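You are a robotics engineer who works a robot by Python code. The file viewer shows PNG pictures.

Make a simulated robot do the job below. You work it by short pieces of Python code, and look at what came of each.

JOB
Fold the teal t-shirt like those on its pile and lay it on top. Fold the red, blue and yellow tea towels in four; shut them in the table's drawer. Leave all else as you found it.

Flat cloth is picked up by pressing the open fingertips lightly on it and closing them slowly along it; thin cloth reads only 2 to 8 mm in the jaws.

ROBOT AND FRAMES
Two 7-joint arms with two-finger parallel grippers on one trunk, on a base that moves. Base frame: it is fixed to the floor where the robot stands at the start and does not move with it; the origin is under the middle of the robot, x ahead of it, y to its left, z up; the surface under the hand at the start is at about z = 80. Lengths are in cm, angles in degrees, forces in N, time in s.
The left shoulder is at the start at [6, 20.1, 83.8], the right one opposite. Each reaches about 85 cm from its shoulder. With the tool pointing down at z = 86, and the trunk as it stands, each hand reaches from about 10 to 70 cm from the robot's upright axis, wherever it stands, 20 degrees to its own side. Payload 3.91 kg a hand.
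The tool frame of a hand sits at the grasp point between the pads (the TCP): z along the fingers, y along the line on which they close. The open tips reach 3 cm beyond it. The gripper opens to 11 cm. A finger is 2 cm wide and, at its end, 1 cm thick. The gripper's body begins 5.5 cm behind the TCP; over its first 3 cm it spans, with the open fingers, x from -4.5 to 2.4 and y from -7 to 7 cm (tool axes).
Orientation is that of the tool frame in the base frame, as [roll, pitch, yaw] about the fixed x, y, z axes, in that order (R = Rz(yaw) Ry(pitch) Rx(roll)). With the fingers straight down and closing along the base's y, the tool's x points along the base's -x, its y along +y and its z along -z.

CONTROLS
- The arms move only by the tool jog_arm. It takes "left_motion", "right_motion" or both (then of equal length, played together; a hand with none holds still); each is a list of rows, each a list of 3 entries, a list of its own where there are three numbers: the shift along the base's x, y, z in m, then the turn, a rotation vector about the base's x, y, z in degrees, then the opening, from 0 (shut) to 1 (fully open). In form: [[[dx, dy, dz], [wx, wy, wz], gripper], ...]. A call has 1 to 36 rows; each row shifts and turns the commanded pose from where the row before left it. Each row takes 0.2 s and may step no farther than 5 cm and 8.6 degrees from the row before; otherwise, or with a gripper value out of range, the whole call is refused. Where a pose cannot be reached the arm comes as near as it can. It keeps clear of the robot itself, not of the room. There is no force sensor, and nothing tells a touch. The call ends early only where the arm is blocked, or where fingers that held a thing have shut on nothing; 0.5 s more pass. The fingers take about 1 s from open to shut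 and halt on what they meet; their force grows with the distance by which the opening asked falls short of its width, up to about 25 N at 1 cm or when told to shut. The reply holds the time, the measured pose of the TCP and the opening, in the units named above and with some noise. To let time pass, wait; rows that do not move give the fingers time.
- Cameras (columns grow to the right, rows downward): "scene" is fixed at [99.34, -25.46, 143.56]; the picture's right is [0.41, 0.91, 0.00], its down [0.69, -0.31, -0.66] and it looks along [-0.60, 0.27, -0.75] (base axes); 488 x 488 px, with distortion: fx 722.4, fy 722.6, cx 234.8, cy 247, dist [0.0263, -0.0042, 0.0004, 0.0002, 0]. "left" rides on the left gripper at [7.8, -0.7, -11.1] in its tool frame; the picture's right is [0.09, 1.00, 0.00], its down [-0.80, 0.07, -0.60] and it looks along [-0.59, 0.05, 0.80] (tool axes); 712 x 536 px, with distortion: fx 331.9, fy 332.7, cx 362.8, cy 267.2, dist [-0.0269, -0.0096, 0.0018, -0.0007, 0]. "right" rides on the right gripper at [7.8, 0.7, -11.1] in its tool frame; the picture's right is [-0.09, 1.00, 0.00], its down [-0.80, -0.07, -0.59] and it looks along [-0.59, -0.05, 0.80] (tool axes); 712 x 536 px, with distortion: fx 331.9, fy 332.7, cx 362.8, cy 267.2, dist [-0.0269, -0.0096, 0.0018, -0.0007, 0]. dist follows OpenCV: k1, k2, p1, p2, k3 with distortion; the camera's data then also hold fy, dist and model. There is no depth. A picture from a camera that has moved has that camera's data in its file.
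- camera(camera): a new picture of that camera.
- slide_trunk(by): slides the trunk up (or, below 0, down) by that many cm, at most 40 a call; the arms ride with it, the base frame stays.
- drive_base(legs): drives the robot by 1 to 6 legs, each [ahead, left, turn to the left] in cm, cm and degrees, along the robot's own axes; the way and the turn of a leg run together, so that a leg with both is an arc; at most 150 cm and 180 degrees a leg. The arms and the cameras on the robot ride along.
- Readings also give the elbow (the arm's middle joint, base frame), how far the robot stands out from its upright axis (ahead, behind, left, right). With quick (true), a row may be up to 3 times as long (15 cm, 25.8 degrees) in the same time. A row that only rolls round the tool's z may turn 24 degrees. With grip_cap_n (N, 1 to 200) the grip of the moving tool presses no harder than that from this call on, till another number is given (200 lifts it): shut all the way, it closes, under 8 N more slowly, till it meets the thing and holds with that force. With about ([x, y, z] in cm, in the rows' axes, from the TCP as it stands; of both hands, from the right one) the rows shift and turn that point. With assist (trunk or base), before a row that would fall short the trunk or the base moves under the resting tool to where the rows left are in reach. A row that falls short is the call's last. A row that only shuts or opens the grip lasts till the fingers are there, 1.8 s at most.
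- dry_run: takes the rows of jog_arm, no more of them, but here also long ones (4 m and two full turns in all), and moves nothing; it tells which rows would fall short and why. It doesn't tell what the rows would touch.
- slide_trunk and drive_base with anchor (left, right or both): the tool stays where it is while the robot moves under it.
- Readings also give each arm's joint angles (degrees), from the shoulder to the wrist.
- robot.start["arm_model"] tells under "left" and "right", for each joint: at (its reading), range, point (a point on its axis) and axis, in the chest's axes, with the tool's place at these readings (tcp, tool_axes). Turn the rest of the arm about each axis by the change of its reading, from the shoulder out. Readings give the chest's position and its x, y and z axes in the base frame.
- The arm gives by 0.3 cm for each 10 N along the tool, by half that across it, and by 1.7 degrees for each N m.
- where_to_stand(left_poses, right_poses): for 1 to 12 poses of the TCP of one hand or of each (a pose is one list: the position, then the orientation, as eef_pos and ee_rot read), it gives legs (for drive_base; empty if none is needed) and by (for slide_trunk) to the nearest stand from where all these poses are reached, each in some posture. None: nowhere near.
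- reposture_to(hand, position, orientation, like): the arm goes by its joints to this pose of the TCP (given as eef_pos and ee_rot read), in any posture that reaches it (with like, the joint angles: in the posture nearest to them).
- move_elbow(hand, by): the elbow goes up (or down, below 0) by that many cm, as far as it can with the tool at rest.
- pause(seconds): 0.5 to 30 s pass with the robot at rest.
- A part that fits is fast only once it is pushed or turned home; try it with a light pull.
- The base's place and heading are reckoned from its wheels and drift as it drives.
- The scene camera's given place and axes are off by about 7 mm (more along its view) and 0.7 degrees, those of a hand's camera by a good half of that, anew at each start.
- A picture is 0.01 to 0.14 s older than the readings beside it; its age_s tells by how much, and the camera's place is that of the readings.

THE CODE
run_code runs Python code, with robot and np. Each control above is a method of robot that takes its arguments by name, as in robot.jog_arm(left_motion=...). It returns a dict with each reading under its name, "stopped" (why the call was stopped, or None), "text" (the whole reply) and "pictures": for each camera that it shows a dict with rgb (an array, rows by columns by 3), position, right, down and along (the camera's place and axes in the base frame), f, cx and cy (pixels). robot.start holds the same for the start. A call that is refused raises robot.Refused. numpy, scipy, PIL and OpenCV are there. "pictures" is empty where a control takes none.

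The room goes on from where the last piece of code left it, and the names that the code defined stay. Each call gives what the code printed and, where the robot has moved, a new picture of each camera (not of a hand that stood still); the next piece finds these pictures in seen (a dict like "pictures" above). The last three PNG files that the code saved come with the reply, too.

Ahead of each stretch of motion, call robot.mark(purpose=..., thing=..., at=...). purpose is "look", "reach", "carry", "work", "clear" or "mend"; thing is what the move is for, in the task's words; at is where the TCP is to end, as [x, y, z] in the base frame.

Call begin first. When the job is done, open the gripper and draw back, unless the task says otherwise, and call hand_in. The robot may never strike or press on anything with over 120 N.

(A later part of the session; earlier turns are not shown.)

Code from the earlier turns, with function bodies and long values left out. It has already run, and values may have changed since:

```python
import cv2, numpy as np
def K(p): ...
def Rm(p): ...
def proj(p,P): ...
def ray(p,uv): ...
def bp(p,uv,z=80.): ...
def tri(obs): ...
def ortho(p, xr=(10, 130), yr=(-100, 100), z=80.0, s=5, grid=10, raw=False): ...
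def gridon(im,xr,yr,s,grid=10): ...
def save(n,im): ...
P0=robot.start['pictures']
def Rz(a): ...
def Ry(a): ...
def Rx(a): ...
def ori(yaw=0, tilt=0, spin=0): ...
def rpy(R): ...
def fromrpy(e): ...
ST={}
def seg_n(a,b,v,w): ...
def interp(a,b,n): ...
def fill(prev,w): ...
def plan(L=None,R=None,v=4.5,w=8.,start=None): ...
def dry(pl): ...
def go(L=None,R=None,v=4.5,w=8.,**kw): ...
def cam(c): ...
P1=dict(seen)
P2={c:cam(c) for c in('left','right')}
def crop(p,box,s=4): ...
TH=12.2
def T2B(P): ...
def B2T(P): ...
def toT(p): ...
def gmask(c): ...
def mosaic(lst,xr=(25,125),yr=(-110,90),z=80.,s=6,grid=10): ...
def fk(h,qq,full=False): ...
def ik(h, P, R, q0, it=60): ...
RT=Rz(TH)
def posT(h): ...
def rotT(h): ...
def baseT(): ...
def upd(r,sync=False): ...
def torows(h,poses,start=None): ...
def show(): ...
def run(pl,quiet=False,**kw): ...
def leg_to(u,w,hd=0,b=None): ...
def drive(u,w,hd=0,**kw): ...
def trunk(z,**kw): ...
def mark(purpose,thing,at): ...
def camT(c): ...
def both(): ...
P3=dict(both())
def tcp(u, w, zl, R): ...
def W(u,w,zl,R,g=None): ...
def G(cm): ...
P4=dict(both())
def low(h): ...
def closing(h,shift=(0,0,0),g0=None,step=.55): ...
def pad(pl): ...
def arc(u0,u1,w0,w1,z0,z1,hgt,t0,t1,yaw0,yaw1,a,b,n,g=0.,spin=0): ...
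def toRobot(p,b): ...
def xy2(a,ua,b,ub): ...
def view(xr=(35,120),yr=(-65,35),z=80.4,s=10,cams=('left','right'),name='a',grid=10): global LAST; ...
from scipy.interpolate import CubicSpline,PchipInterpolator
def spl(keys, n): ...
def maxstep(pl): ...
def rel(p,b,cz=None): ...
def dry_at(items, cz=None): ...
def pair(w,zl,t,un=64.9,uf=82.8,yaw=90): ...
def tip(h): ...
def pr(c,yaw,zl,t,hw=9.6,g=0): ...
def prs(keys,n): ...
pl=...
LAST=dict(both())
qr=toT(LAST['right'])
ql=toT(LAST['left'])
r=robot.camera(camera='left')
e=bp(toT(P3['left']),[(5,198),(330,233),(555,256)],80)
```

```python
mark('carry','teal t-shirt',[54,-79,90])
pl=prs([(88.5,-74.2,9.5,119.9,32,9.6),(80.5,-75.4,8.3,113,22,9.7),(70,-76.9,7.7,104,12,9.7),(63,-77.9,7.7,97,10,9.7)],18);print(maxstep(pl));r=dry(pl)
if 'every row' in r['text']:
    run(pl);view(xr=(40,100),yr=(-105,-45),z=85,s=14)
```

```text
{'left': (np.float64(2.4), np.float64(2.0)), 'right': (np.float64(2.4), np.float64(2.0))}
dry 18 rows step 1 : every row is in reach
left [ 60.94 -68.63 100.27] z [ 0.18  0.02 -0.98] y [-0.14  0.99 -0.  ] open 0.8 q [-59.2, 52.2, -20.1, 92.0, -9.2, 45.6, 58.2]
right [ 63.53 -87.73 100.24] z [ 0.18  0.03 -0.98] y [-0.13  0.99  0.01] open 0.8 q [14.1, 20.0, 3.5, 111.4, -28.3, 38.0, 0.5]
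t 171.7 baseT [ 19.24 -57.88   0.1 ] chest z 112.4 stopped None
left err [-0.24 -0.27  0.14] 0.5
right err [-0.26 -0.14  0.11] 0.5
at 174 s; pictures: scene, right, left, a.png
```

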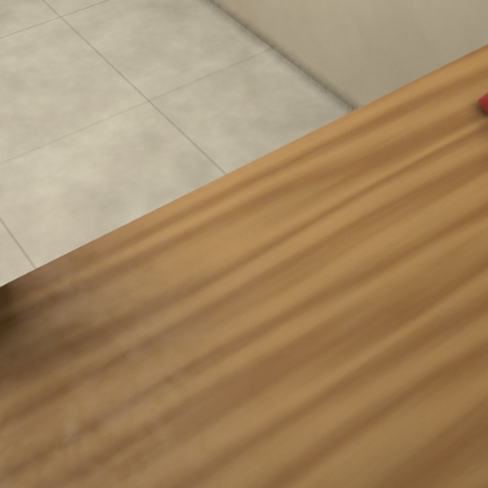

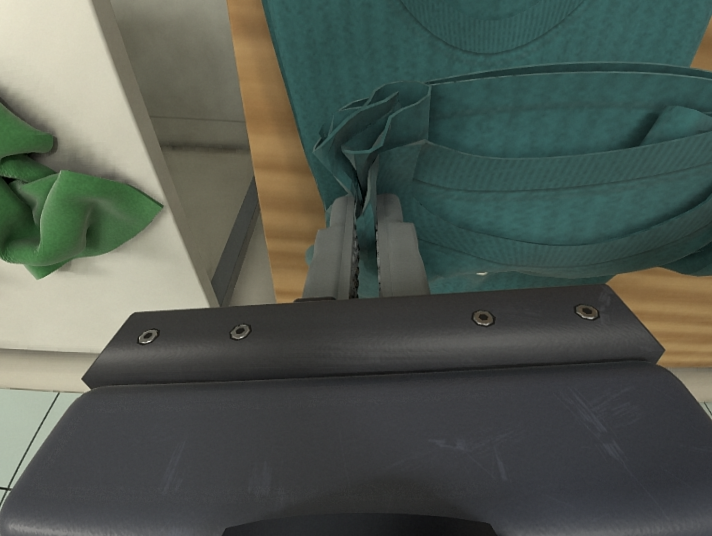

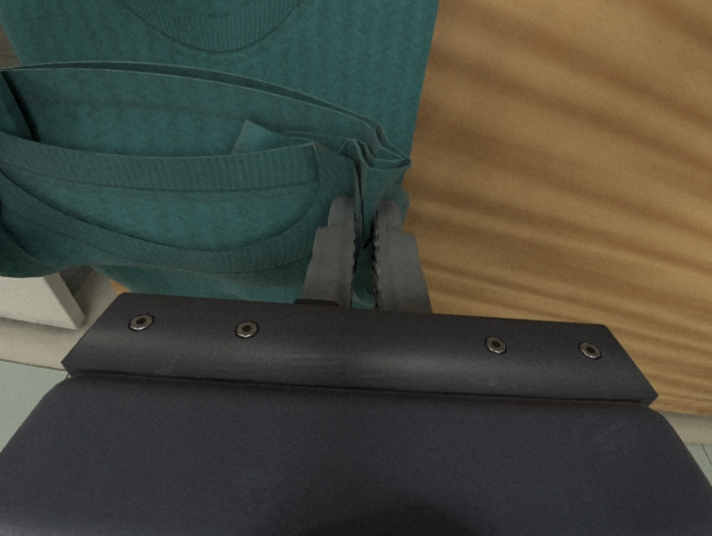

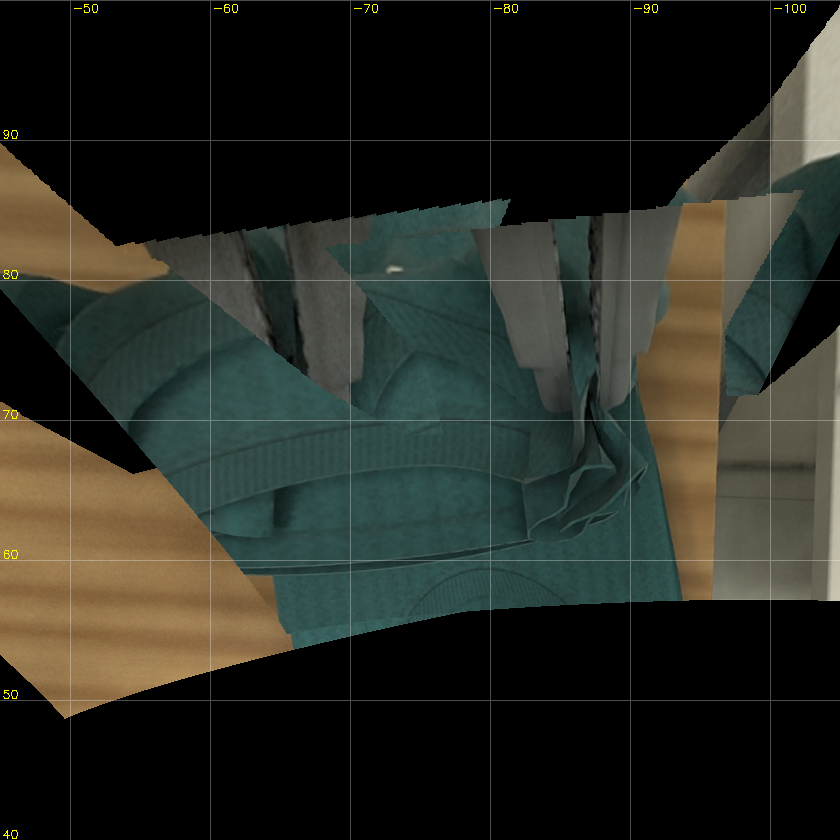

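```python
pl=prs([(63,-77.9,7.7,97,10,9.7),(57,-79.4,8,91,14,9.7),(54.6,-80,8.3,87.8,18,9.7),(54.4,-80.1,8.3,86.4,20,9.7)],12);r=dry(pl)
if 'every row' in r['text']:
    run(pl);print(low('left'),low('right'))
```

```text
dry 12 rows step 1 : every row is in reach
left [ 51.75 -70.9   89.79] z [ 0.34  0.05 -0.94] y [-0.14  0.99  0.  ] open 0.8 q [-79.7, 67.0, -26.5, 105.8, -8.9, 22.3, 79.1]
right [ 54.53 -90.02  89.87] z [ 0.34  0.05 -0.94] y [-0.15  0.99 -0.  ] open 0.8 q [14.4, 26.7, -19.1, 133.6, -42.2, -6.8, 1.3]
t 181.7 baseT [ 19.24 -57.87   0.1 ] chest z 112.42 stopped None
left err [-0.24 -0.25  0.23] 0.3
right err [-0.26 -0.17  0.31] 0.4
86.63 86.71
at 182 s; pictures: scene, right, left
```

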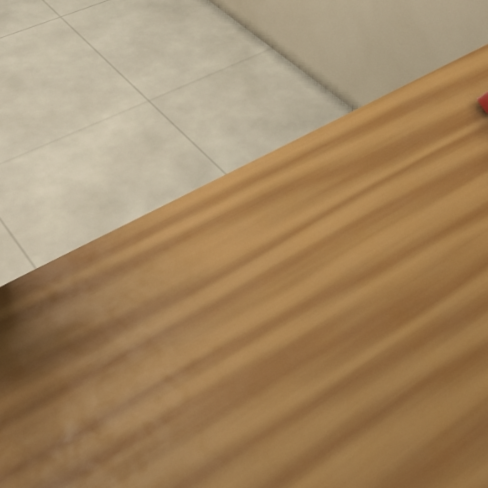

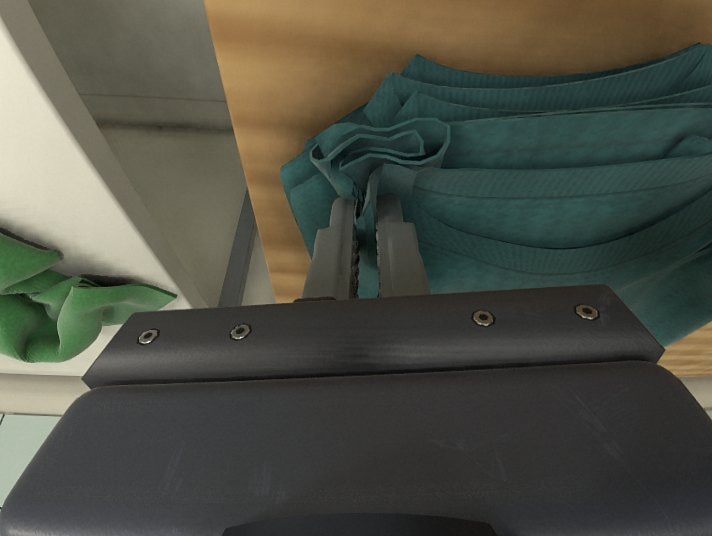

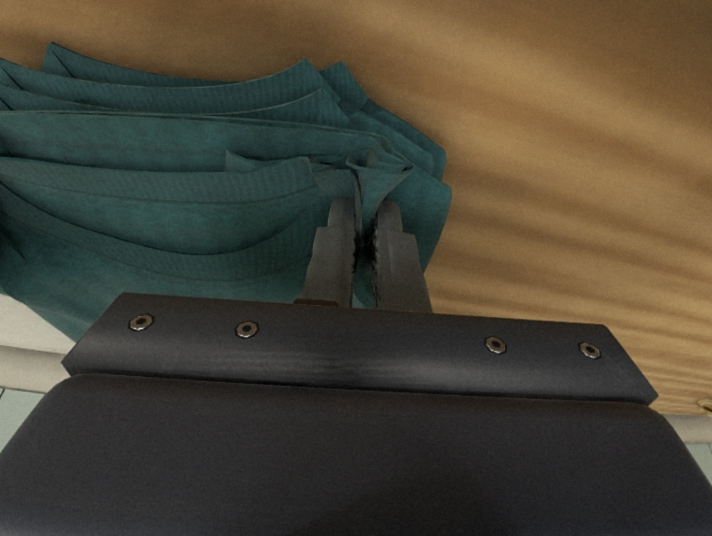

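```python
mark('clear','teal t-shirt',[54,-68,112])
l1,r1=pr((54.4,-80.1),8.3,86.5,20,10.0,G(2));l2,r2=pr((54.4,-80.1),8.3,86.6,20,10.9,G(5.2));l3,r3=pr((54.2,-80.1),8.3,92,15,11.2,G(5.2));l4,r4=pr((56,-78),5,112,0,15,G(9))
pl=plan([l1,l2,l3,l4],[r1,r2,r3,r4],v=[.2,.2,2,4]);r=dry(pl)
if 'every row' in r['text']:
    run(pl);view(xr=(40,100),yr=(-105,-45),z=87.5,s=14)
```

```text
dry 16 rows step 1 : every row is in reach
left [ 54.53 -63.22 115.09] z [ 0.01  0.   -1.  ] y [-0.09  1.   -0.  ] open 8.96 q [-62.1, 30.3, -19.8, 92.8, -5.1, 72.2, 50.7]
right [ 57.11 -93.12 115.15] z [ 0.  0. -1.] y [-0.09  1.    0.  ] open 8.96 q [32.4, 2.9, 22.2, 99.7, -21.4, 74.8, -10.0]
t 187.2 baseT [ 19.24 -57.88   0.1 ] chest z 112.43 stopped None
left err [-0.16 -0.16  0.09] 0.4
right err [-0.2  -0.18  0.15] 0.3
at 187 s; pictures: scene, right, left, a.png
```

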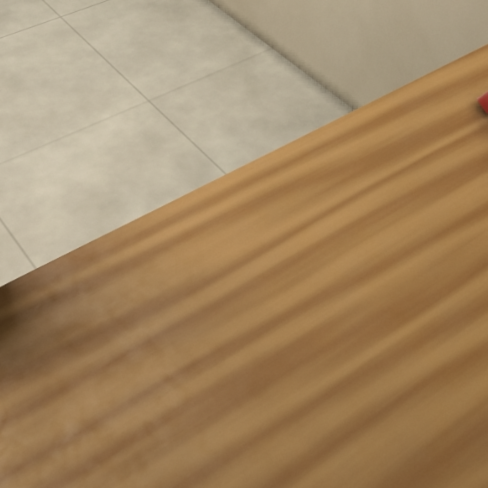

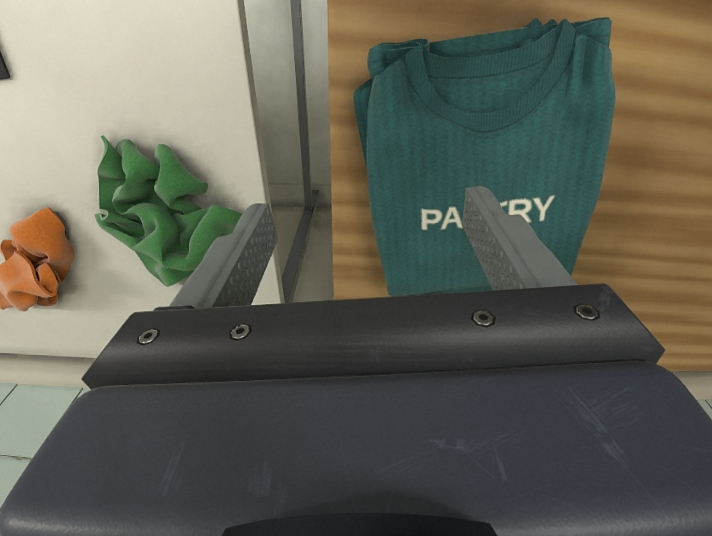

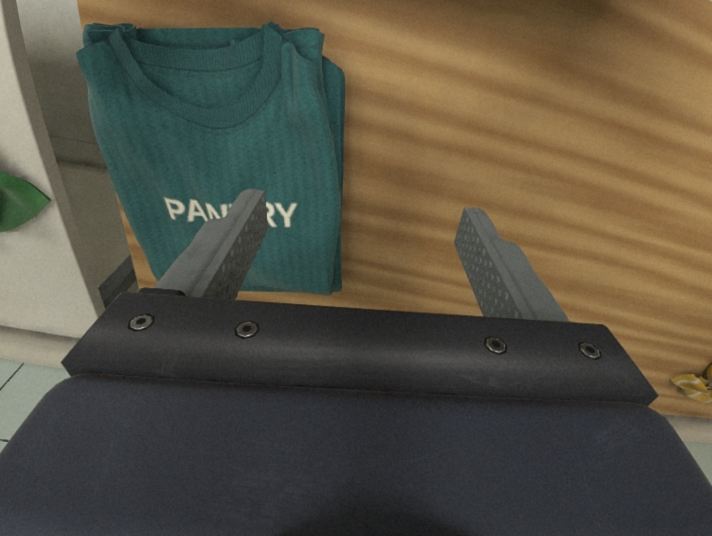

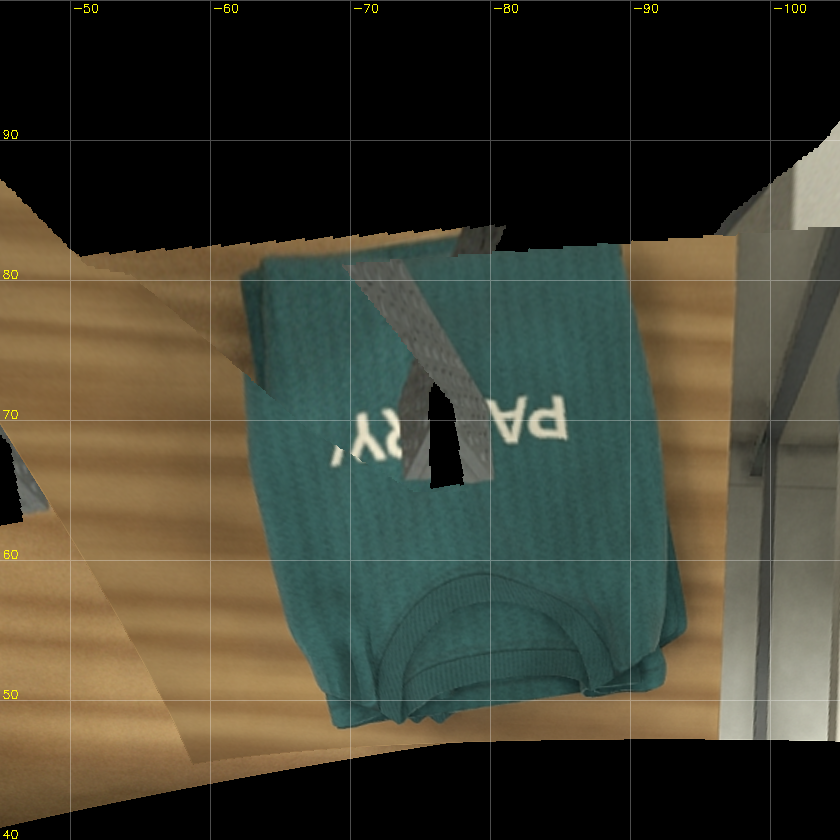

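```python
mark('look',"the table's drawer",[18,15,95])
drive(-22,-8,0)
b=baseT()
pl=plan([W(b[0]+42,b[1]+22,92,ori(3,28),G(11))],[W(b[0]+42,b[1]-22,92,ori(-3,28),G(11))]);r=dry(pl)
if 'every row' in r['text']:
    run(pl);PD=dict(both())
```

```text
left [ 14.66 -12.97 115.03] z [ 0.01  0.   -1.  ] y [-0.09  1.   -0.  ] open 8.96 q [-62.1, 30.3, -19.8, 92.9, -5.1, 72.1, 50.7]
right [ 17.23 -42.89 115.08] z [ 0.  0. -1.] y [-0.08  1.    0.  ] open 8.96 q [32.4, 3.0, 22.2, 99.7, -21.5, 74.7, -9.9]
t 190.9 baseT [-20.43  -7.53   0.2 ] chest z 112.42 stopped None
dry 8 rows step 1 : every row is in reach
left [20.11 14.42 95.18] z [ 0.47  0.02 -0.88] y [-0.05  1.   -0.  ] open 10.99 q [-43.2, 37.5, -53.8, 135.4, -42.2, -13.1, 45.4]
right [ 20.03 -29.46  95.15] z [ 0.47 -0.03 -0.88] y [ 0.05  1.   -0.  ] open 10.78 q [11.2, 25.4, 10.6, 135.4, -116.1, 25.0, 107.2]
t 193.8 baseT [-20.43  -7.52   0.2 ] chest z 112.43 stopped None
left err [-0.05  0.02  0.06] 0.3
right err [-0.13  0.    0.03] 0.2
at 194 s; pictures: scene, right, left
```

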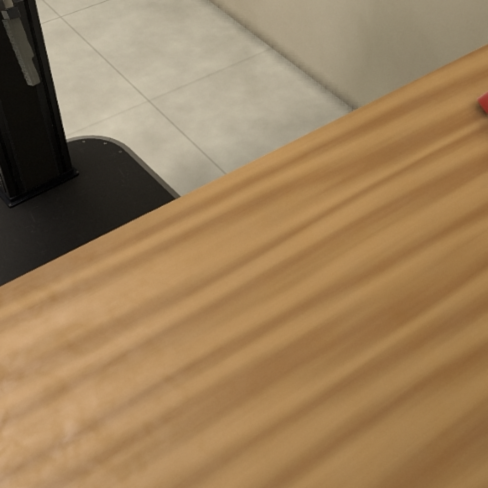

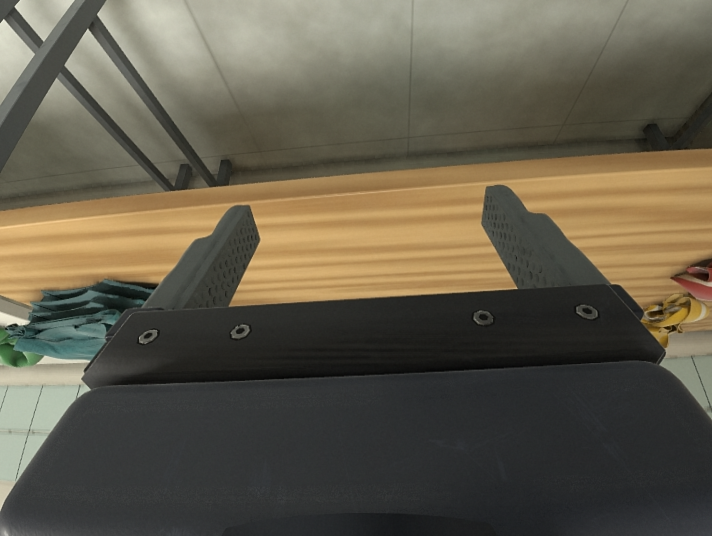

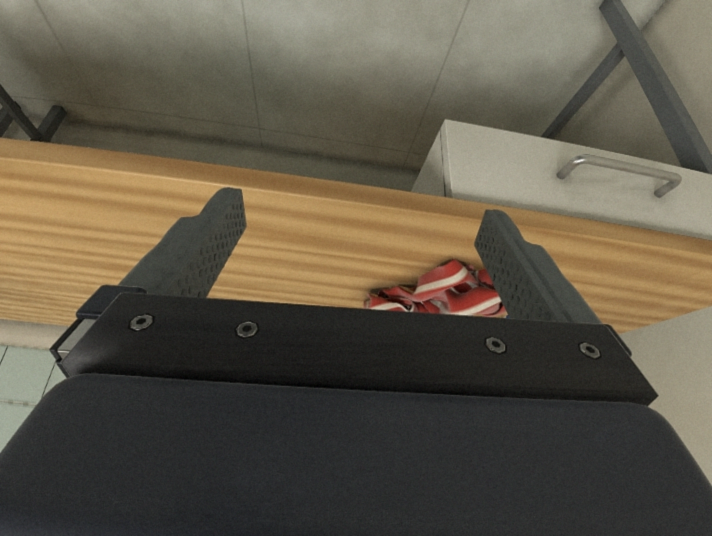

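```python
def bpu(p,uv,u):
    d=ray(p,uv);t=(u-p['position'][0])/d[:,0];return np.round(p['position']+d*t[:,None],1)
qd=toT(PD['left']);print(qd['position'])
print('top edge',bp(qd,[(5,158),(400,205),(700,254)],80),bp(toT(PD['right']),[(5,228),(400,187),(700,168)],80))
for u in(36,38,40): print(u,bpu(qd,[(446,120),(451,197),(710,173)],u),bpu(qd,[(562,176),(658,194)],u),bpu(qd,[(580,158),(677,177)],u-3.5))
save('a',crop(PD['left'],(400,90,712,260),4))
save('b',np.hstack([crop(P1['left'],(470,55,650,235),4),crop(P3['left'],(400,0,580,180),4)]))
save('c',np.hstack([crop(P2['left'],(500,0,670,170),4),crop(P2['left'],(330,70,500,240),4)]))
```

```text
[  8.02182138  13.11088791 101.48      ]
top edge [[ 35.51 -19.91  80.  ]
 [ 36.54  19.79  80.  ]
 [ 38.91  60.58  80.  ]] [[ 33.13 -72.25  80.  ]
 [ 34.68 -27.07  80.  ]
 [ 36.4    3.06  80.  ]]
36 [[36.  25.7 66.5]
 [36.  25.4 78.5]
 [36.  64.8 68.1]] [[36.  39.9 73.2]
 [36.  53.4 73.7]] [[32.5 39.6 73.6]
 [32.5 52.4 74. ]]
38 [[38.  26.6 64. ]
 [38.  26.2 76.9]
 [38.  68.5 65.7]] [[38.  41.8 71.2]
 [38.  56.3 71.7]] [[34.5 41.7 71.3]
 [34.5 55.6 71.8]]
40 [[40.  27.5 61.5]
 [40.  27.1 75.3]
 [40.  72.2 63.3]] [[40.  43.8 69.1]
 [40.  59.2 69.7]] [[36.5 43.9 69.1]
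 [36.5 58.8 69.5]]
at 194 s; pictures: a.png, b.png, c.png
```

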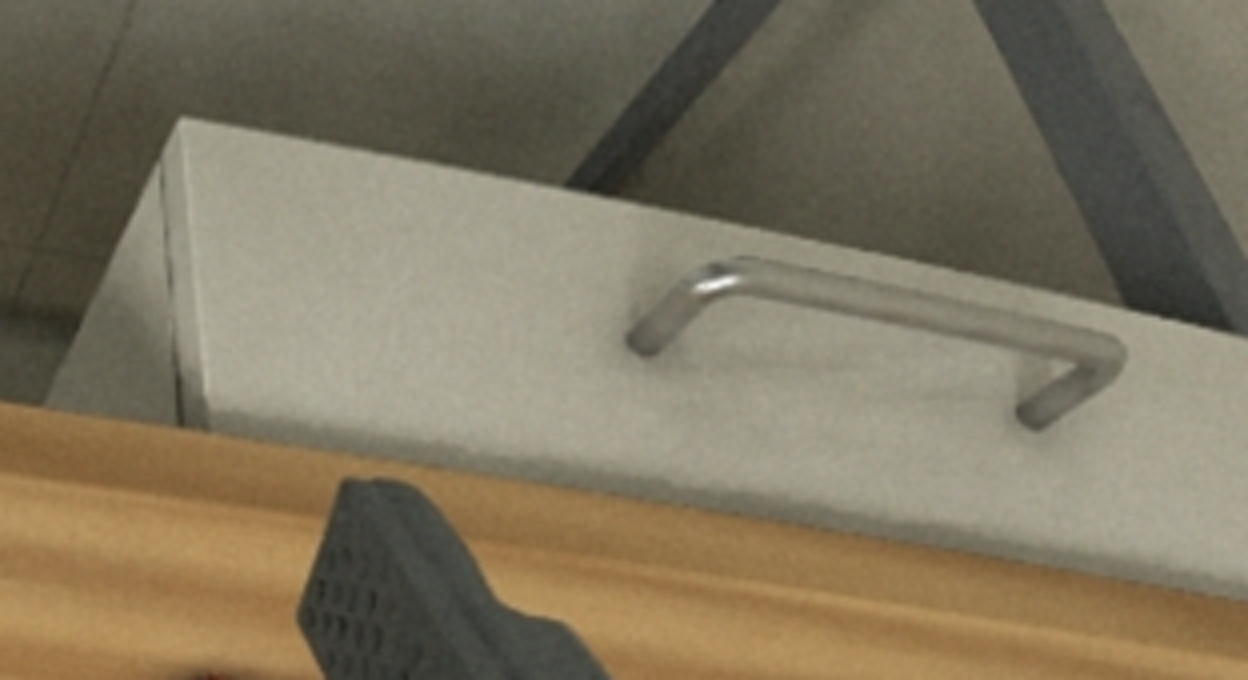

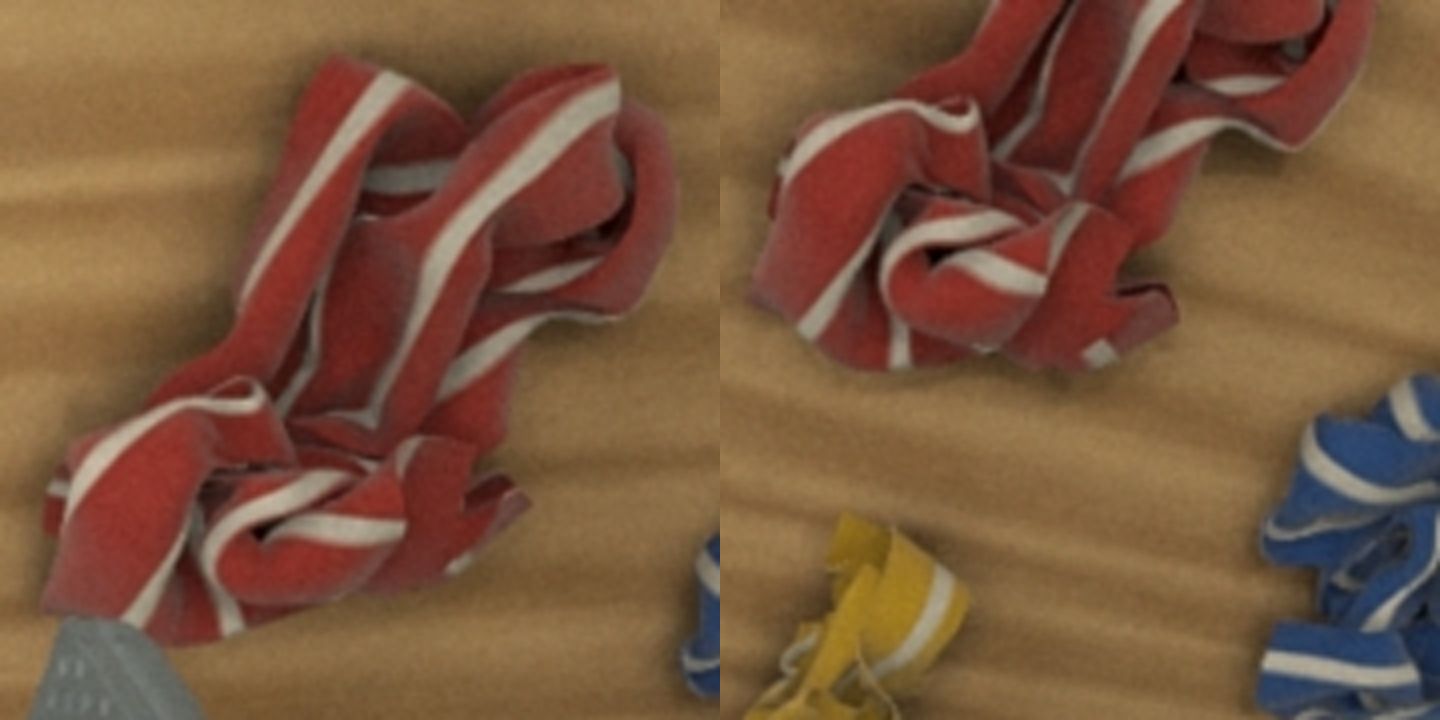

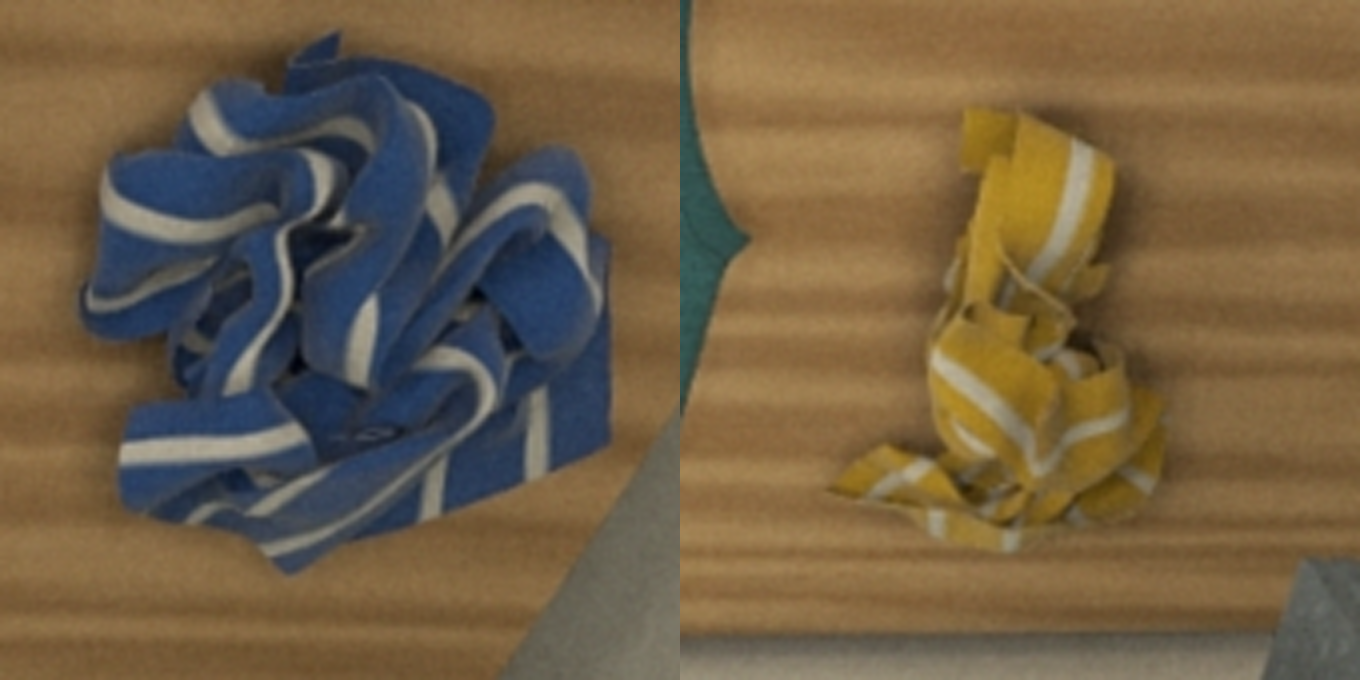

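```python
OFF=np.zeros(3);TH0=12.2
def T2B(P): return np.asarray(P,float)@RT.T+OFF
def B2T(P): return np.round((np.asarray(P,float)-OFF)@RT,2)
def posT(h): return (np.array(ST[h+'_eef_pos'],float)-OFF)@RT
def baseT():
    b=ST['robot x, y, heading']; p=(np.array([b[0],b[1],0])-OFF)@RT; return np.array([p[0],p[1],b[2]-TH])
SB=np.zeros(3)
def toT(p):
    if p.get('T'): return dict(p)
    q=dict(p);sc=p['f']>700;R=Rz(TH0) if sc else RT
    for k in('right','down','along'): q[k]=np.asarray(p[k],float)@R
    q['position']=np.asarray(p['position'],float)@R+SB if sc else (np.asarray(p['position'],float)-OFF)@R
    q['T']=True;return q
for D in(P0,P1,P2,P3,P4):
    for c in D:
        if c!='scene': D[c]=toT(D[c])
a=bp(toT(P0['scene']),[(275,151),(231,233),(267,250),(428,187)],80.2);bb=np.array([(36.2,1.4),(44.8,-12.2),(49.2,-10.1),(53.2,12.8)])
print(a[:,:2]-bb);SB[:2]=-(a[:,:2]-bb).mean(0)
def refit(rot,pold,pnew):
    # the point that reads pold now is to read pnew, and directions gain rot degrees
    global TH,RT,OFF
    B=T2B([*pold,0]);TH-=rot;RT=Rz(TH);OFF=B-RT@np.array([*pnew,0.]);upd({},True)
refit(2.3,(35.7,0),(35.5,1.5))
PD={c:toT(PD[c]) for c in PD}
print(bp(PD['left'],[(5,158),(400,205),(700,254)],80),bp(PD['right'],[(5,228),(400,187),(700,168)],80),baseT())
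def both(): return [(c,toT(cam(c))) for c in('left','right')]
def view(xr=(35,120),yr=(-65,35),z=80.4,s=10,cams=('left','right'),name='a',grid=10):
    global LAST
    LAST={c:camT(c) for c in cams}
    save(name,mosaic(list(LAST.items()),xr,yr,z,s,grid))
mark('reach','red tea towel',[55,42,100])
b=baseT()
pl=plan([W(b[0]+36,b[1]+22,101,ori(0,0),G(11))],[W(b[0]+36,b[1]+0,101,ori(25,0),G(11))]);r=dry(pl)
if 'every row' in r['text']:
    run(pl,quiet=True);drive(10,20,0);view(xr=(35,80),yr=(10,60),z=82,s=16,cams=('right','left'))
```

```text
[[ 0.31 -0.35]
 [ 0.1  -0.01]
 [ 0.33 -0.3 ]
 [-0.02 -0.49]]
[[ 36.11 -18.4   80.  ]
 [ 35.54  21.3   80.  ]
 [ 36.28  62.16  80.  ]] [[ 35.83 -70.79  80.  ]
 [ 35.56 -25.59  80.  ]
 [ 36.07   4.59  80.  ]] [-20.28396192  -8.26887397   2.5       ]
dry 6 rows step 1 : every row is in reach
left [ 47.53  40.05 104.  ] z [-0.01 -0.   -1.  ] y [ 0.05  1.   -0.  ] open 10.99 q [-18.2, 14.2, -12.7, 119.1, -21.6, 51.4, 18.1]
right [ 46.42  18.06 103.98] z [ 0. -0. -1.] y [-0.37  0.93 -0.  ] open 10.78 q [-10.4, 34.7, 33.1, 110.2, -39.0, 60.9, 43.7]
t 199.0 baseT [10.01 19.98 -0.6 ] chest z 112.45 stopped None
at 199 s; pictures: scene, right, left, a.png
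```

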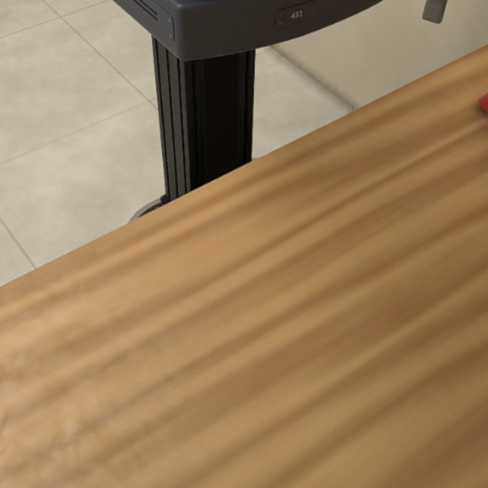

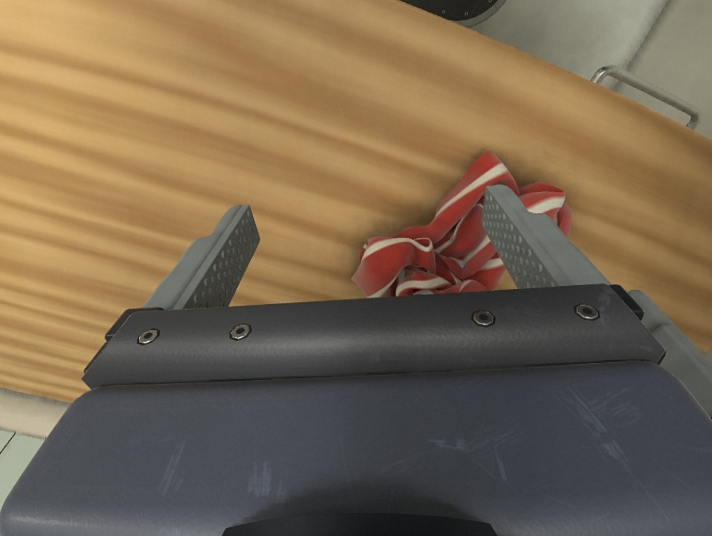

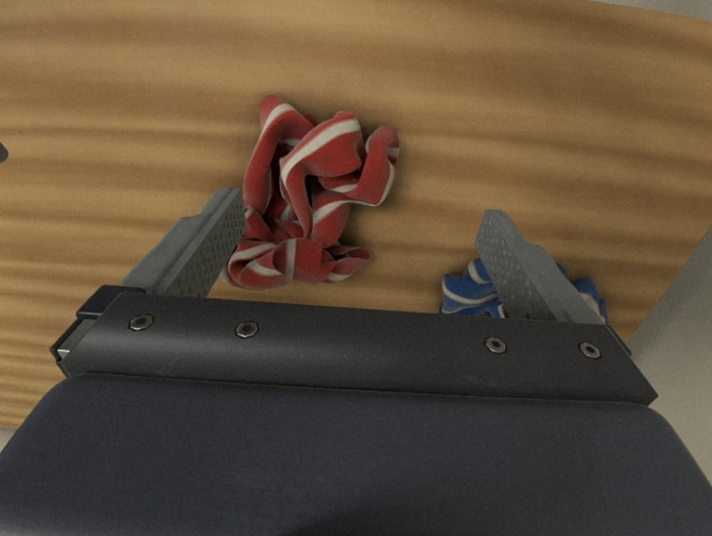

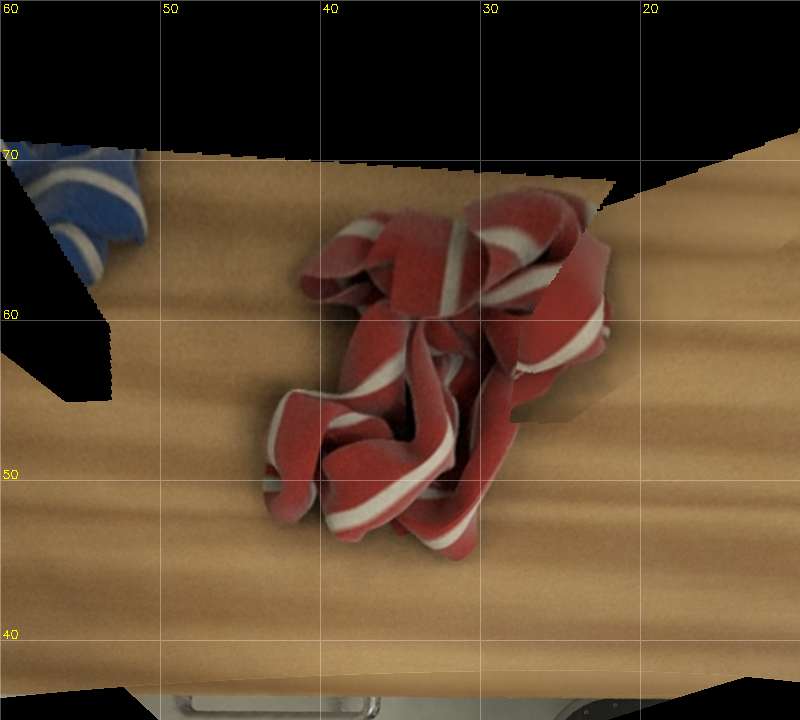

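```python
def avg(c,n=4):
    ps=[camT(c) for _ in range(n)];p=ps[0];p['rgb']=np.mean([x['rgb'] for x in ps],0).astype(np.uint8);return p
def enh(im,g=.75): return (255*(im/255.)**g).astype(np.uint8)
def zoom(p,box,s=5,g=.75,tick=20):
    im=enh(crop(p,box,s),g);x0,y0,x1,y1=box
    for x in range((x0//tick+1)*tick,x1,tick):
        c=int((x-x0+.5)*s);cv2.line(im,(c,0),(c,8),(255,255,0),1);cv2.putText(im,str(x),(c-12,20),0,.4,(255,255,0),1)
    for y in range((y0//tick+1)*tick,y1,tick):
        c=int((y-y0+.5)*s);cv2.line(im,(0,c),(8,c),(255,255,0),1);cv2.putText(im,str(y),(10,c+4),0,.4,(255,255,0),1)
    return im
A={c:avg(c) for c in('left','right')}
save('a',zoom(A['left'],(215,85,415,300),5));save('b',zoom(A['right'],(340,140,590,305),5))
print('handle R',tri([(PD['left'],(578,158)),(A['right'],(606,69))]),'L',tri([(PD['left'],(677,178)),(A['right'],(696,112))]))
```

```text
handle R (array([33.9 , 44.54, 69.92]), array([0.19, 0.19])) L (array([33.74, 59.83, 69.95]), array([0.04, 0.04]))
at 199 s; pictures: a.png, b.png
```

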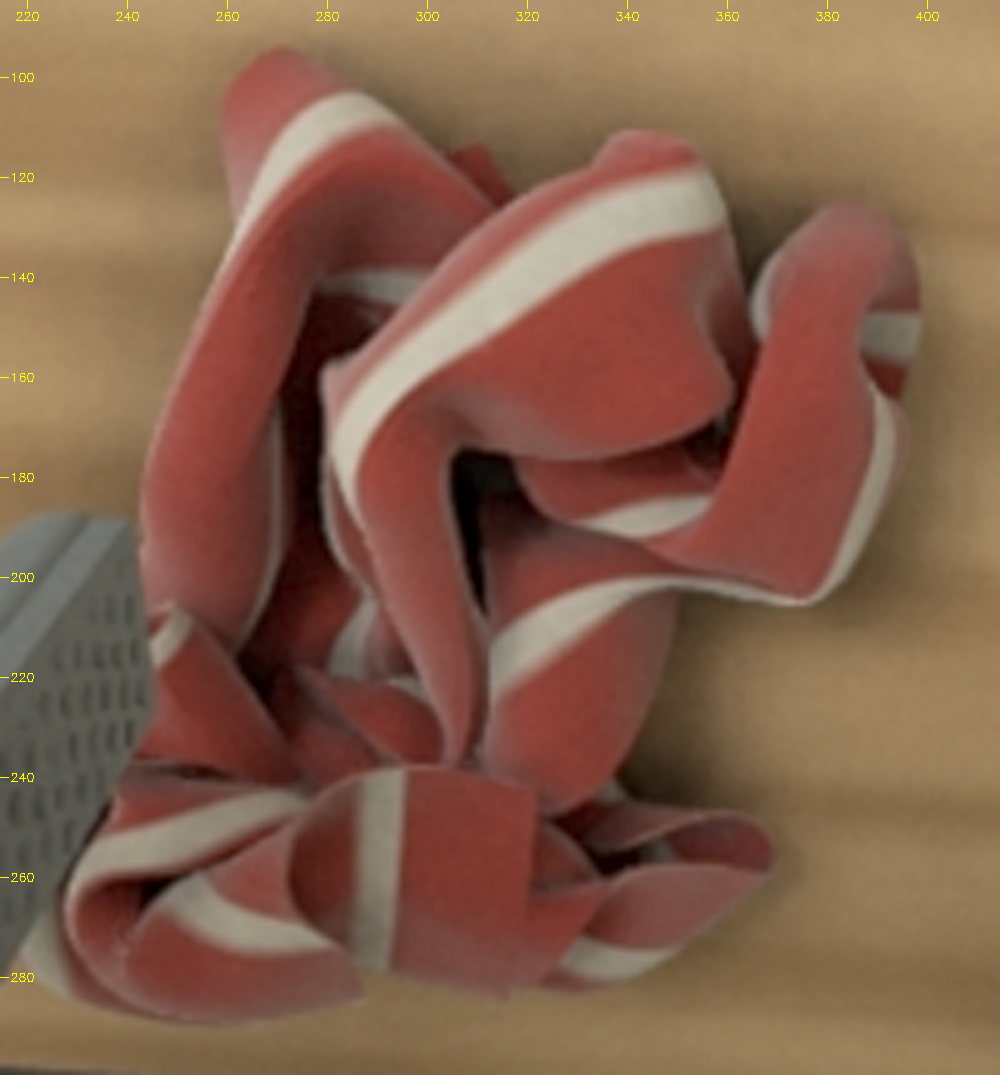

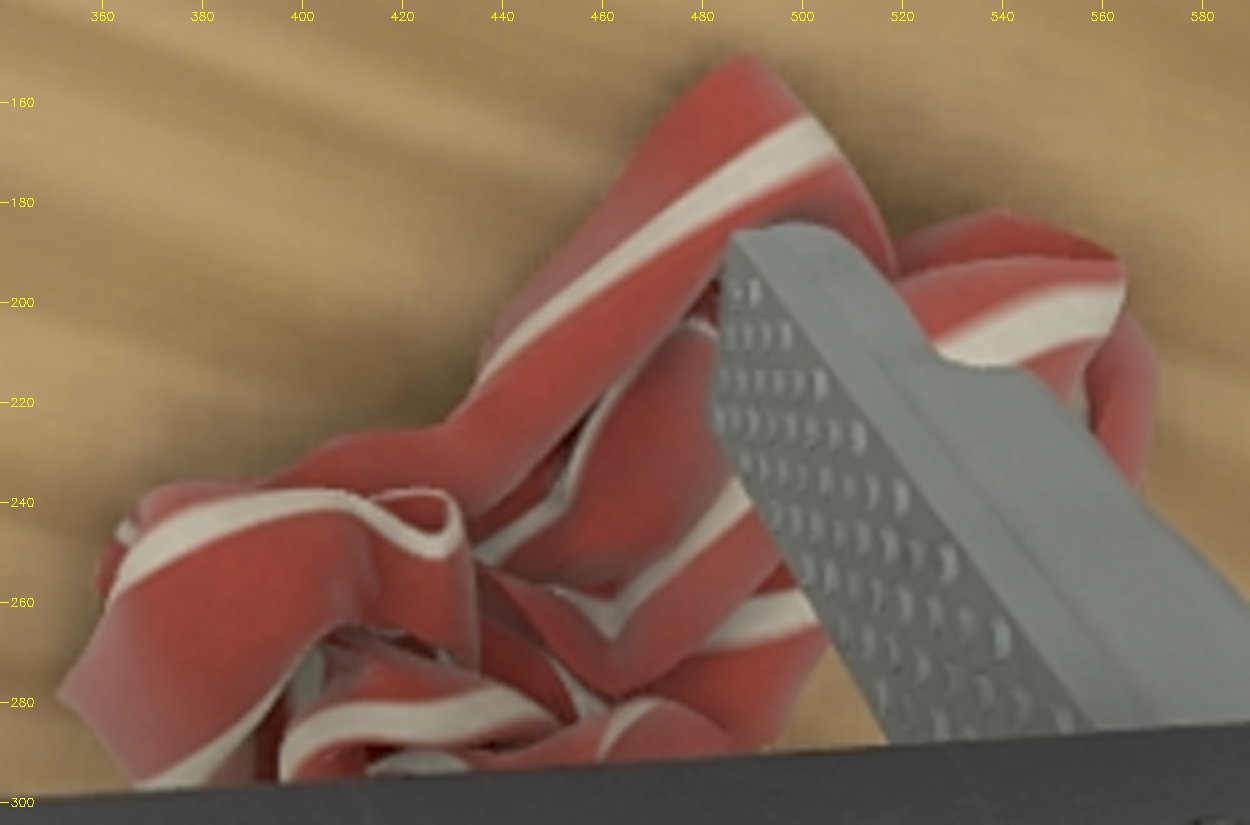

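```python
for nm,a,b,c in[('corner',(321,243),(588.5,165),(498.5,55)),('stripe end',(291,238),(573,164.7),(490,50.5)),('notch',(320,269),(585.5,183),(498,73.5))]:
    print(nm,tri([(A['left'],a),(P1['left'],b),(P3['left'],c)]),tri([(P1['left'],b),(P3['left'],c)]))
print(tri([(A['left'],(291,238)),(A['right'],(471,280))]))
print(tri([(A['left'],(268,95)),(A['right'],(489,151))]),tri([(P1['left'],(554,68.5)),(A['right'],(489,151))]))
```

```text
corner (array([57.23, 35.67, 86.41]), array([0.75, 0.62, 0.94])) (array([55.04, 32.75, 91.48]), array([0.36, 0.36]))
stripe end (array([56.46, 33.1 , 87.31]), array([0.43, 0.34, 0.39])) (array([55.57, 32.05, 89.21]), array([0.2, 0.2]))
notch (array([59.53, 35.77, 87.63]), array([0.72, 0.4 , 0.38])) (array([58.98, 35.27, 88.1 ]), array([0.13, 0.13]))
(array([56.81, 33.28, 87.38]), array([0.05, 0.05]))
(array([45.12, 31.  , 81.16]), array([0.04, 0.04])) (array([42.82, 25.78, 92.42]), array([0.26, 0.26]))
at 199 s; pictures: none, as the robot has not moved
```

```python
C=bp(A['left'],[(321,243)],87.1)[0];print(C)
def P(tipc,R,g=None): return (np.array(tipc,float)-3*R[:,2],R,g)
RE=ori(-45,45,90);a=RE[:,2];n=RE[:,1]*np.sign(RE[2,1]);print(a,n)
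mark('reach','red tea towel',C)
pl=plan([P(C-5*a+1.0*n,RE,G(5))],[W(48,0,103,ori(15,0))],v=3.5);r=dry(pl)
if 'every row' in r['text']:
    run(pl);B={c:avg(c) for c in('left','right')};save('a',zoom(B['left'],(220,60,500,300),4))
    print(proj(B['left'],C))
```

```text
[57.51 36.16 87.1 ]
[ 0.5        -0.5        -0.70710678] [ 0.5        -0.5         0.70710678]
dry 9 rows step 1 : every row is in reach
left [54.05 39.63 93.47] z [ 0.5  -0.5  -0.71] y [-0.5  0.5 -0.7] open 5.04 q [58.9, 41.5, 44.0, 127.1, 42.0, -2.7, -30.6]
right [ 4.8020e+01 -8.0000e-02  1.0592e+02] z [-0.  0. -1.] y [-0.26  0.97  0.  ] open 10.78 q [14.9, 15.5, 28.2, 115.6, -31.4, 59.5, 15.0]
t 201.4 baseT [10.02 19.98 -0.6 ] chest z 112.45 stopped None
left err [ 0.04 -0.03  0.01] 0.3
right err [ 0.02 -0.08 -0.08] 0.1
[381.17560606 185.37770857]
at 201 s; pictures: scene, right, left, a.png
```

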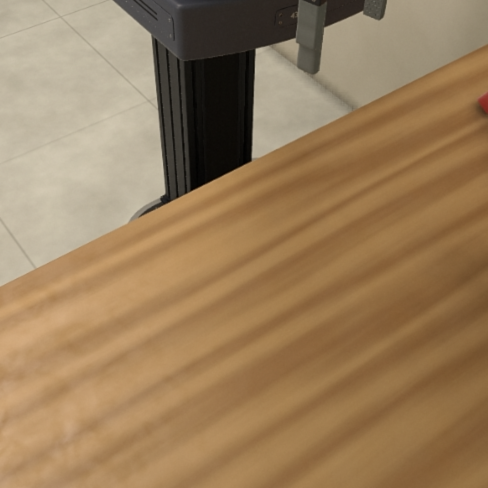

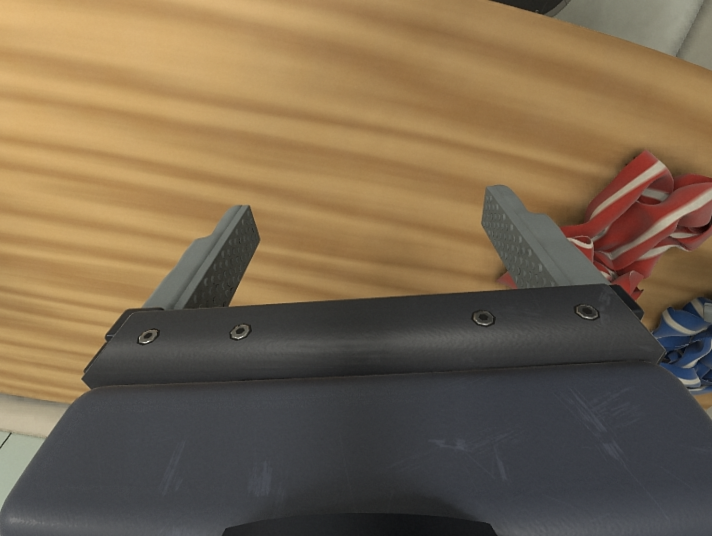

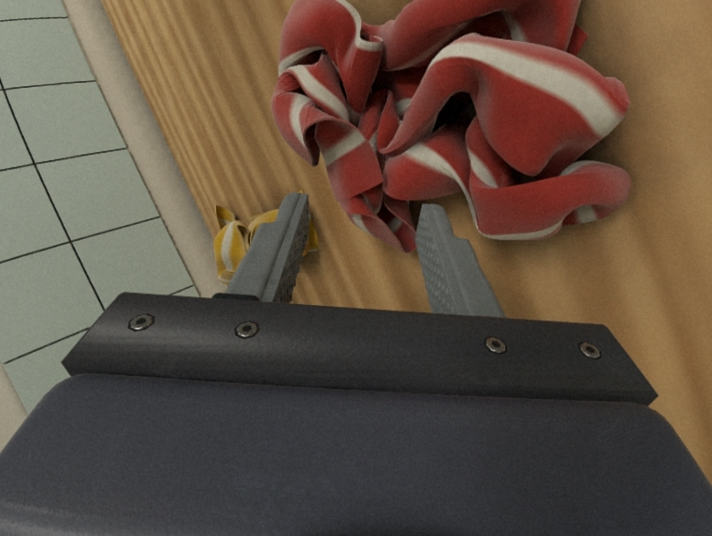

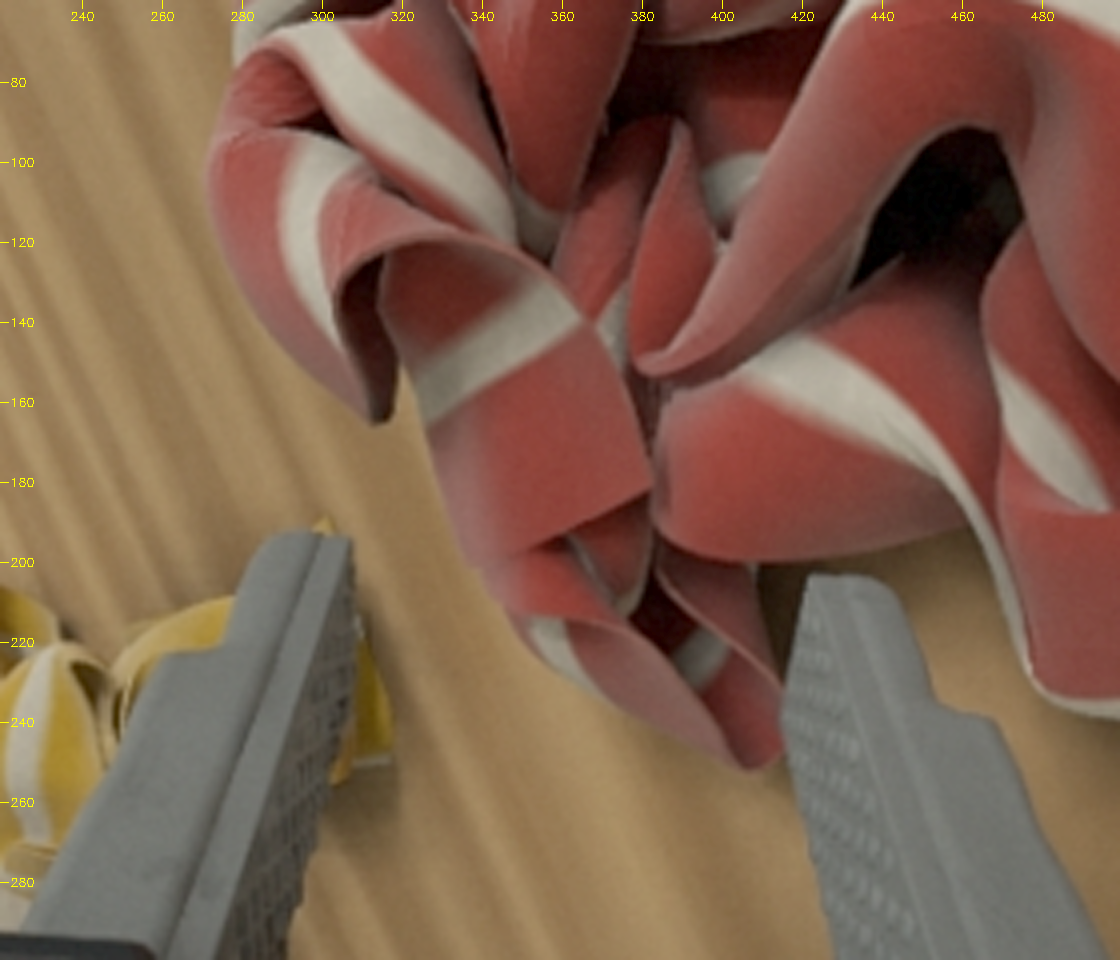

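```python
C,res=tri([(A['left'],(321,243)),(B['left'],(382,182))]);print(C,res)
N,_=tri([(A['left'],(320,269)),(B['left'],(350,197))]);Sx,_=tri([(A['left'],(291,238)),(B['left'],(361,135))]);print(N,Sx)
for X in(N,Sx): print(np.round((X-C)@RE,2))
go([P(C+2.2*a+1.2*n,RE,G(5))],v=1.8,quiet=True)
p=camT('left');save('a',zoom(p,(220,100,500,320),3))
run({'left':closing('left',step=.9)})
```

```text
[57.74 36.02 86.69] [0.09 0.09]
[60.74 35.74 87.03] [56.55 33.33 87.85]
[-1.92 -1.88  1.4 ]
[ 2.74 -1.57 -0.07]
left [57.99 35.8  88.13] z [ 0.5  -0.5  -0.71] y [-0.5  0.5 -0.7] open 0.17 q [51.6, 57.5, 42.5, 119.3, 38.2, -12.6, -30.9]
right [ 4.7970e+01 -6.0000e-02  1.0598e+02] z [ 0. -0. -1.] y [-0.26  0.97 -0.  ] open 10.78 q [14.9, 15.3, 28.2, 115.6, -31.4, 59.6, 15.0]
t 211.2 baseT [10.02 19.98 -0.6 ] chest z 112.45 stopped None
left err [ 0.05 -0.02  0.03] 0.2
at 211 s; pictures: scene, left, a.png
```

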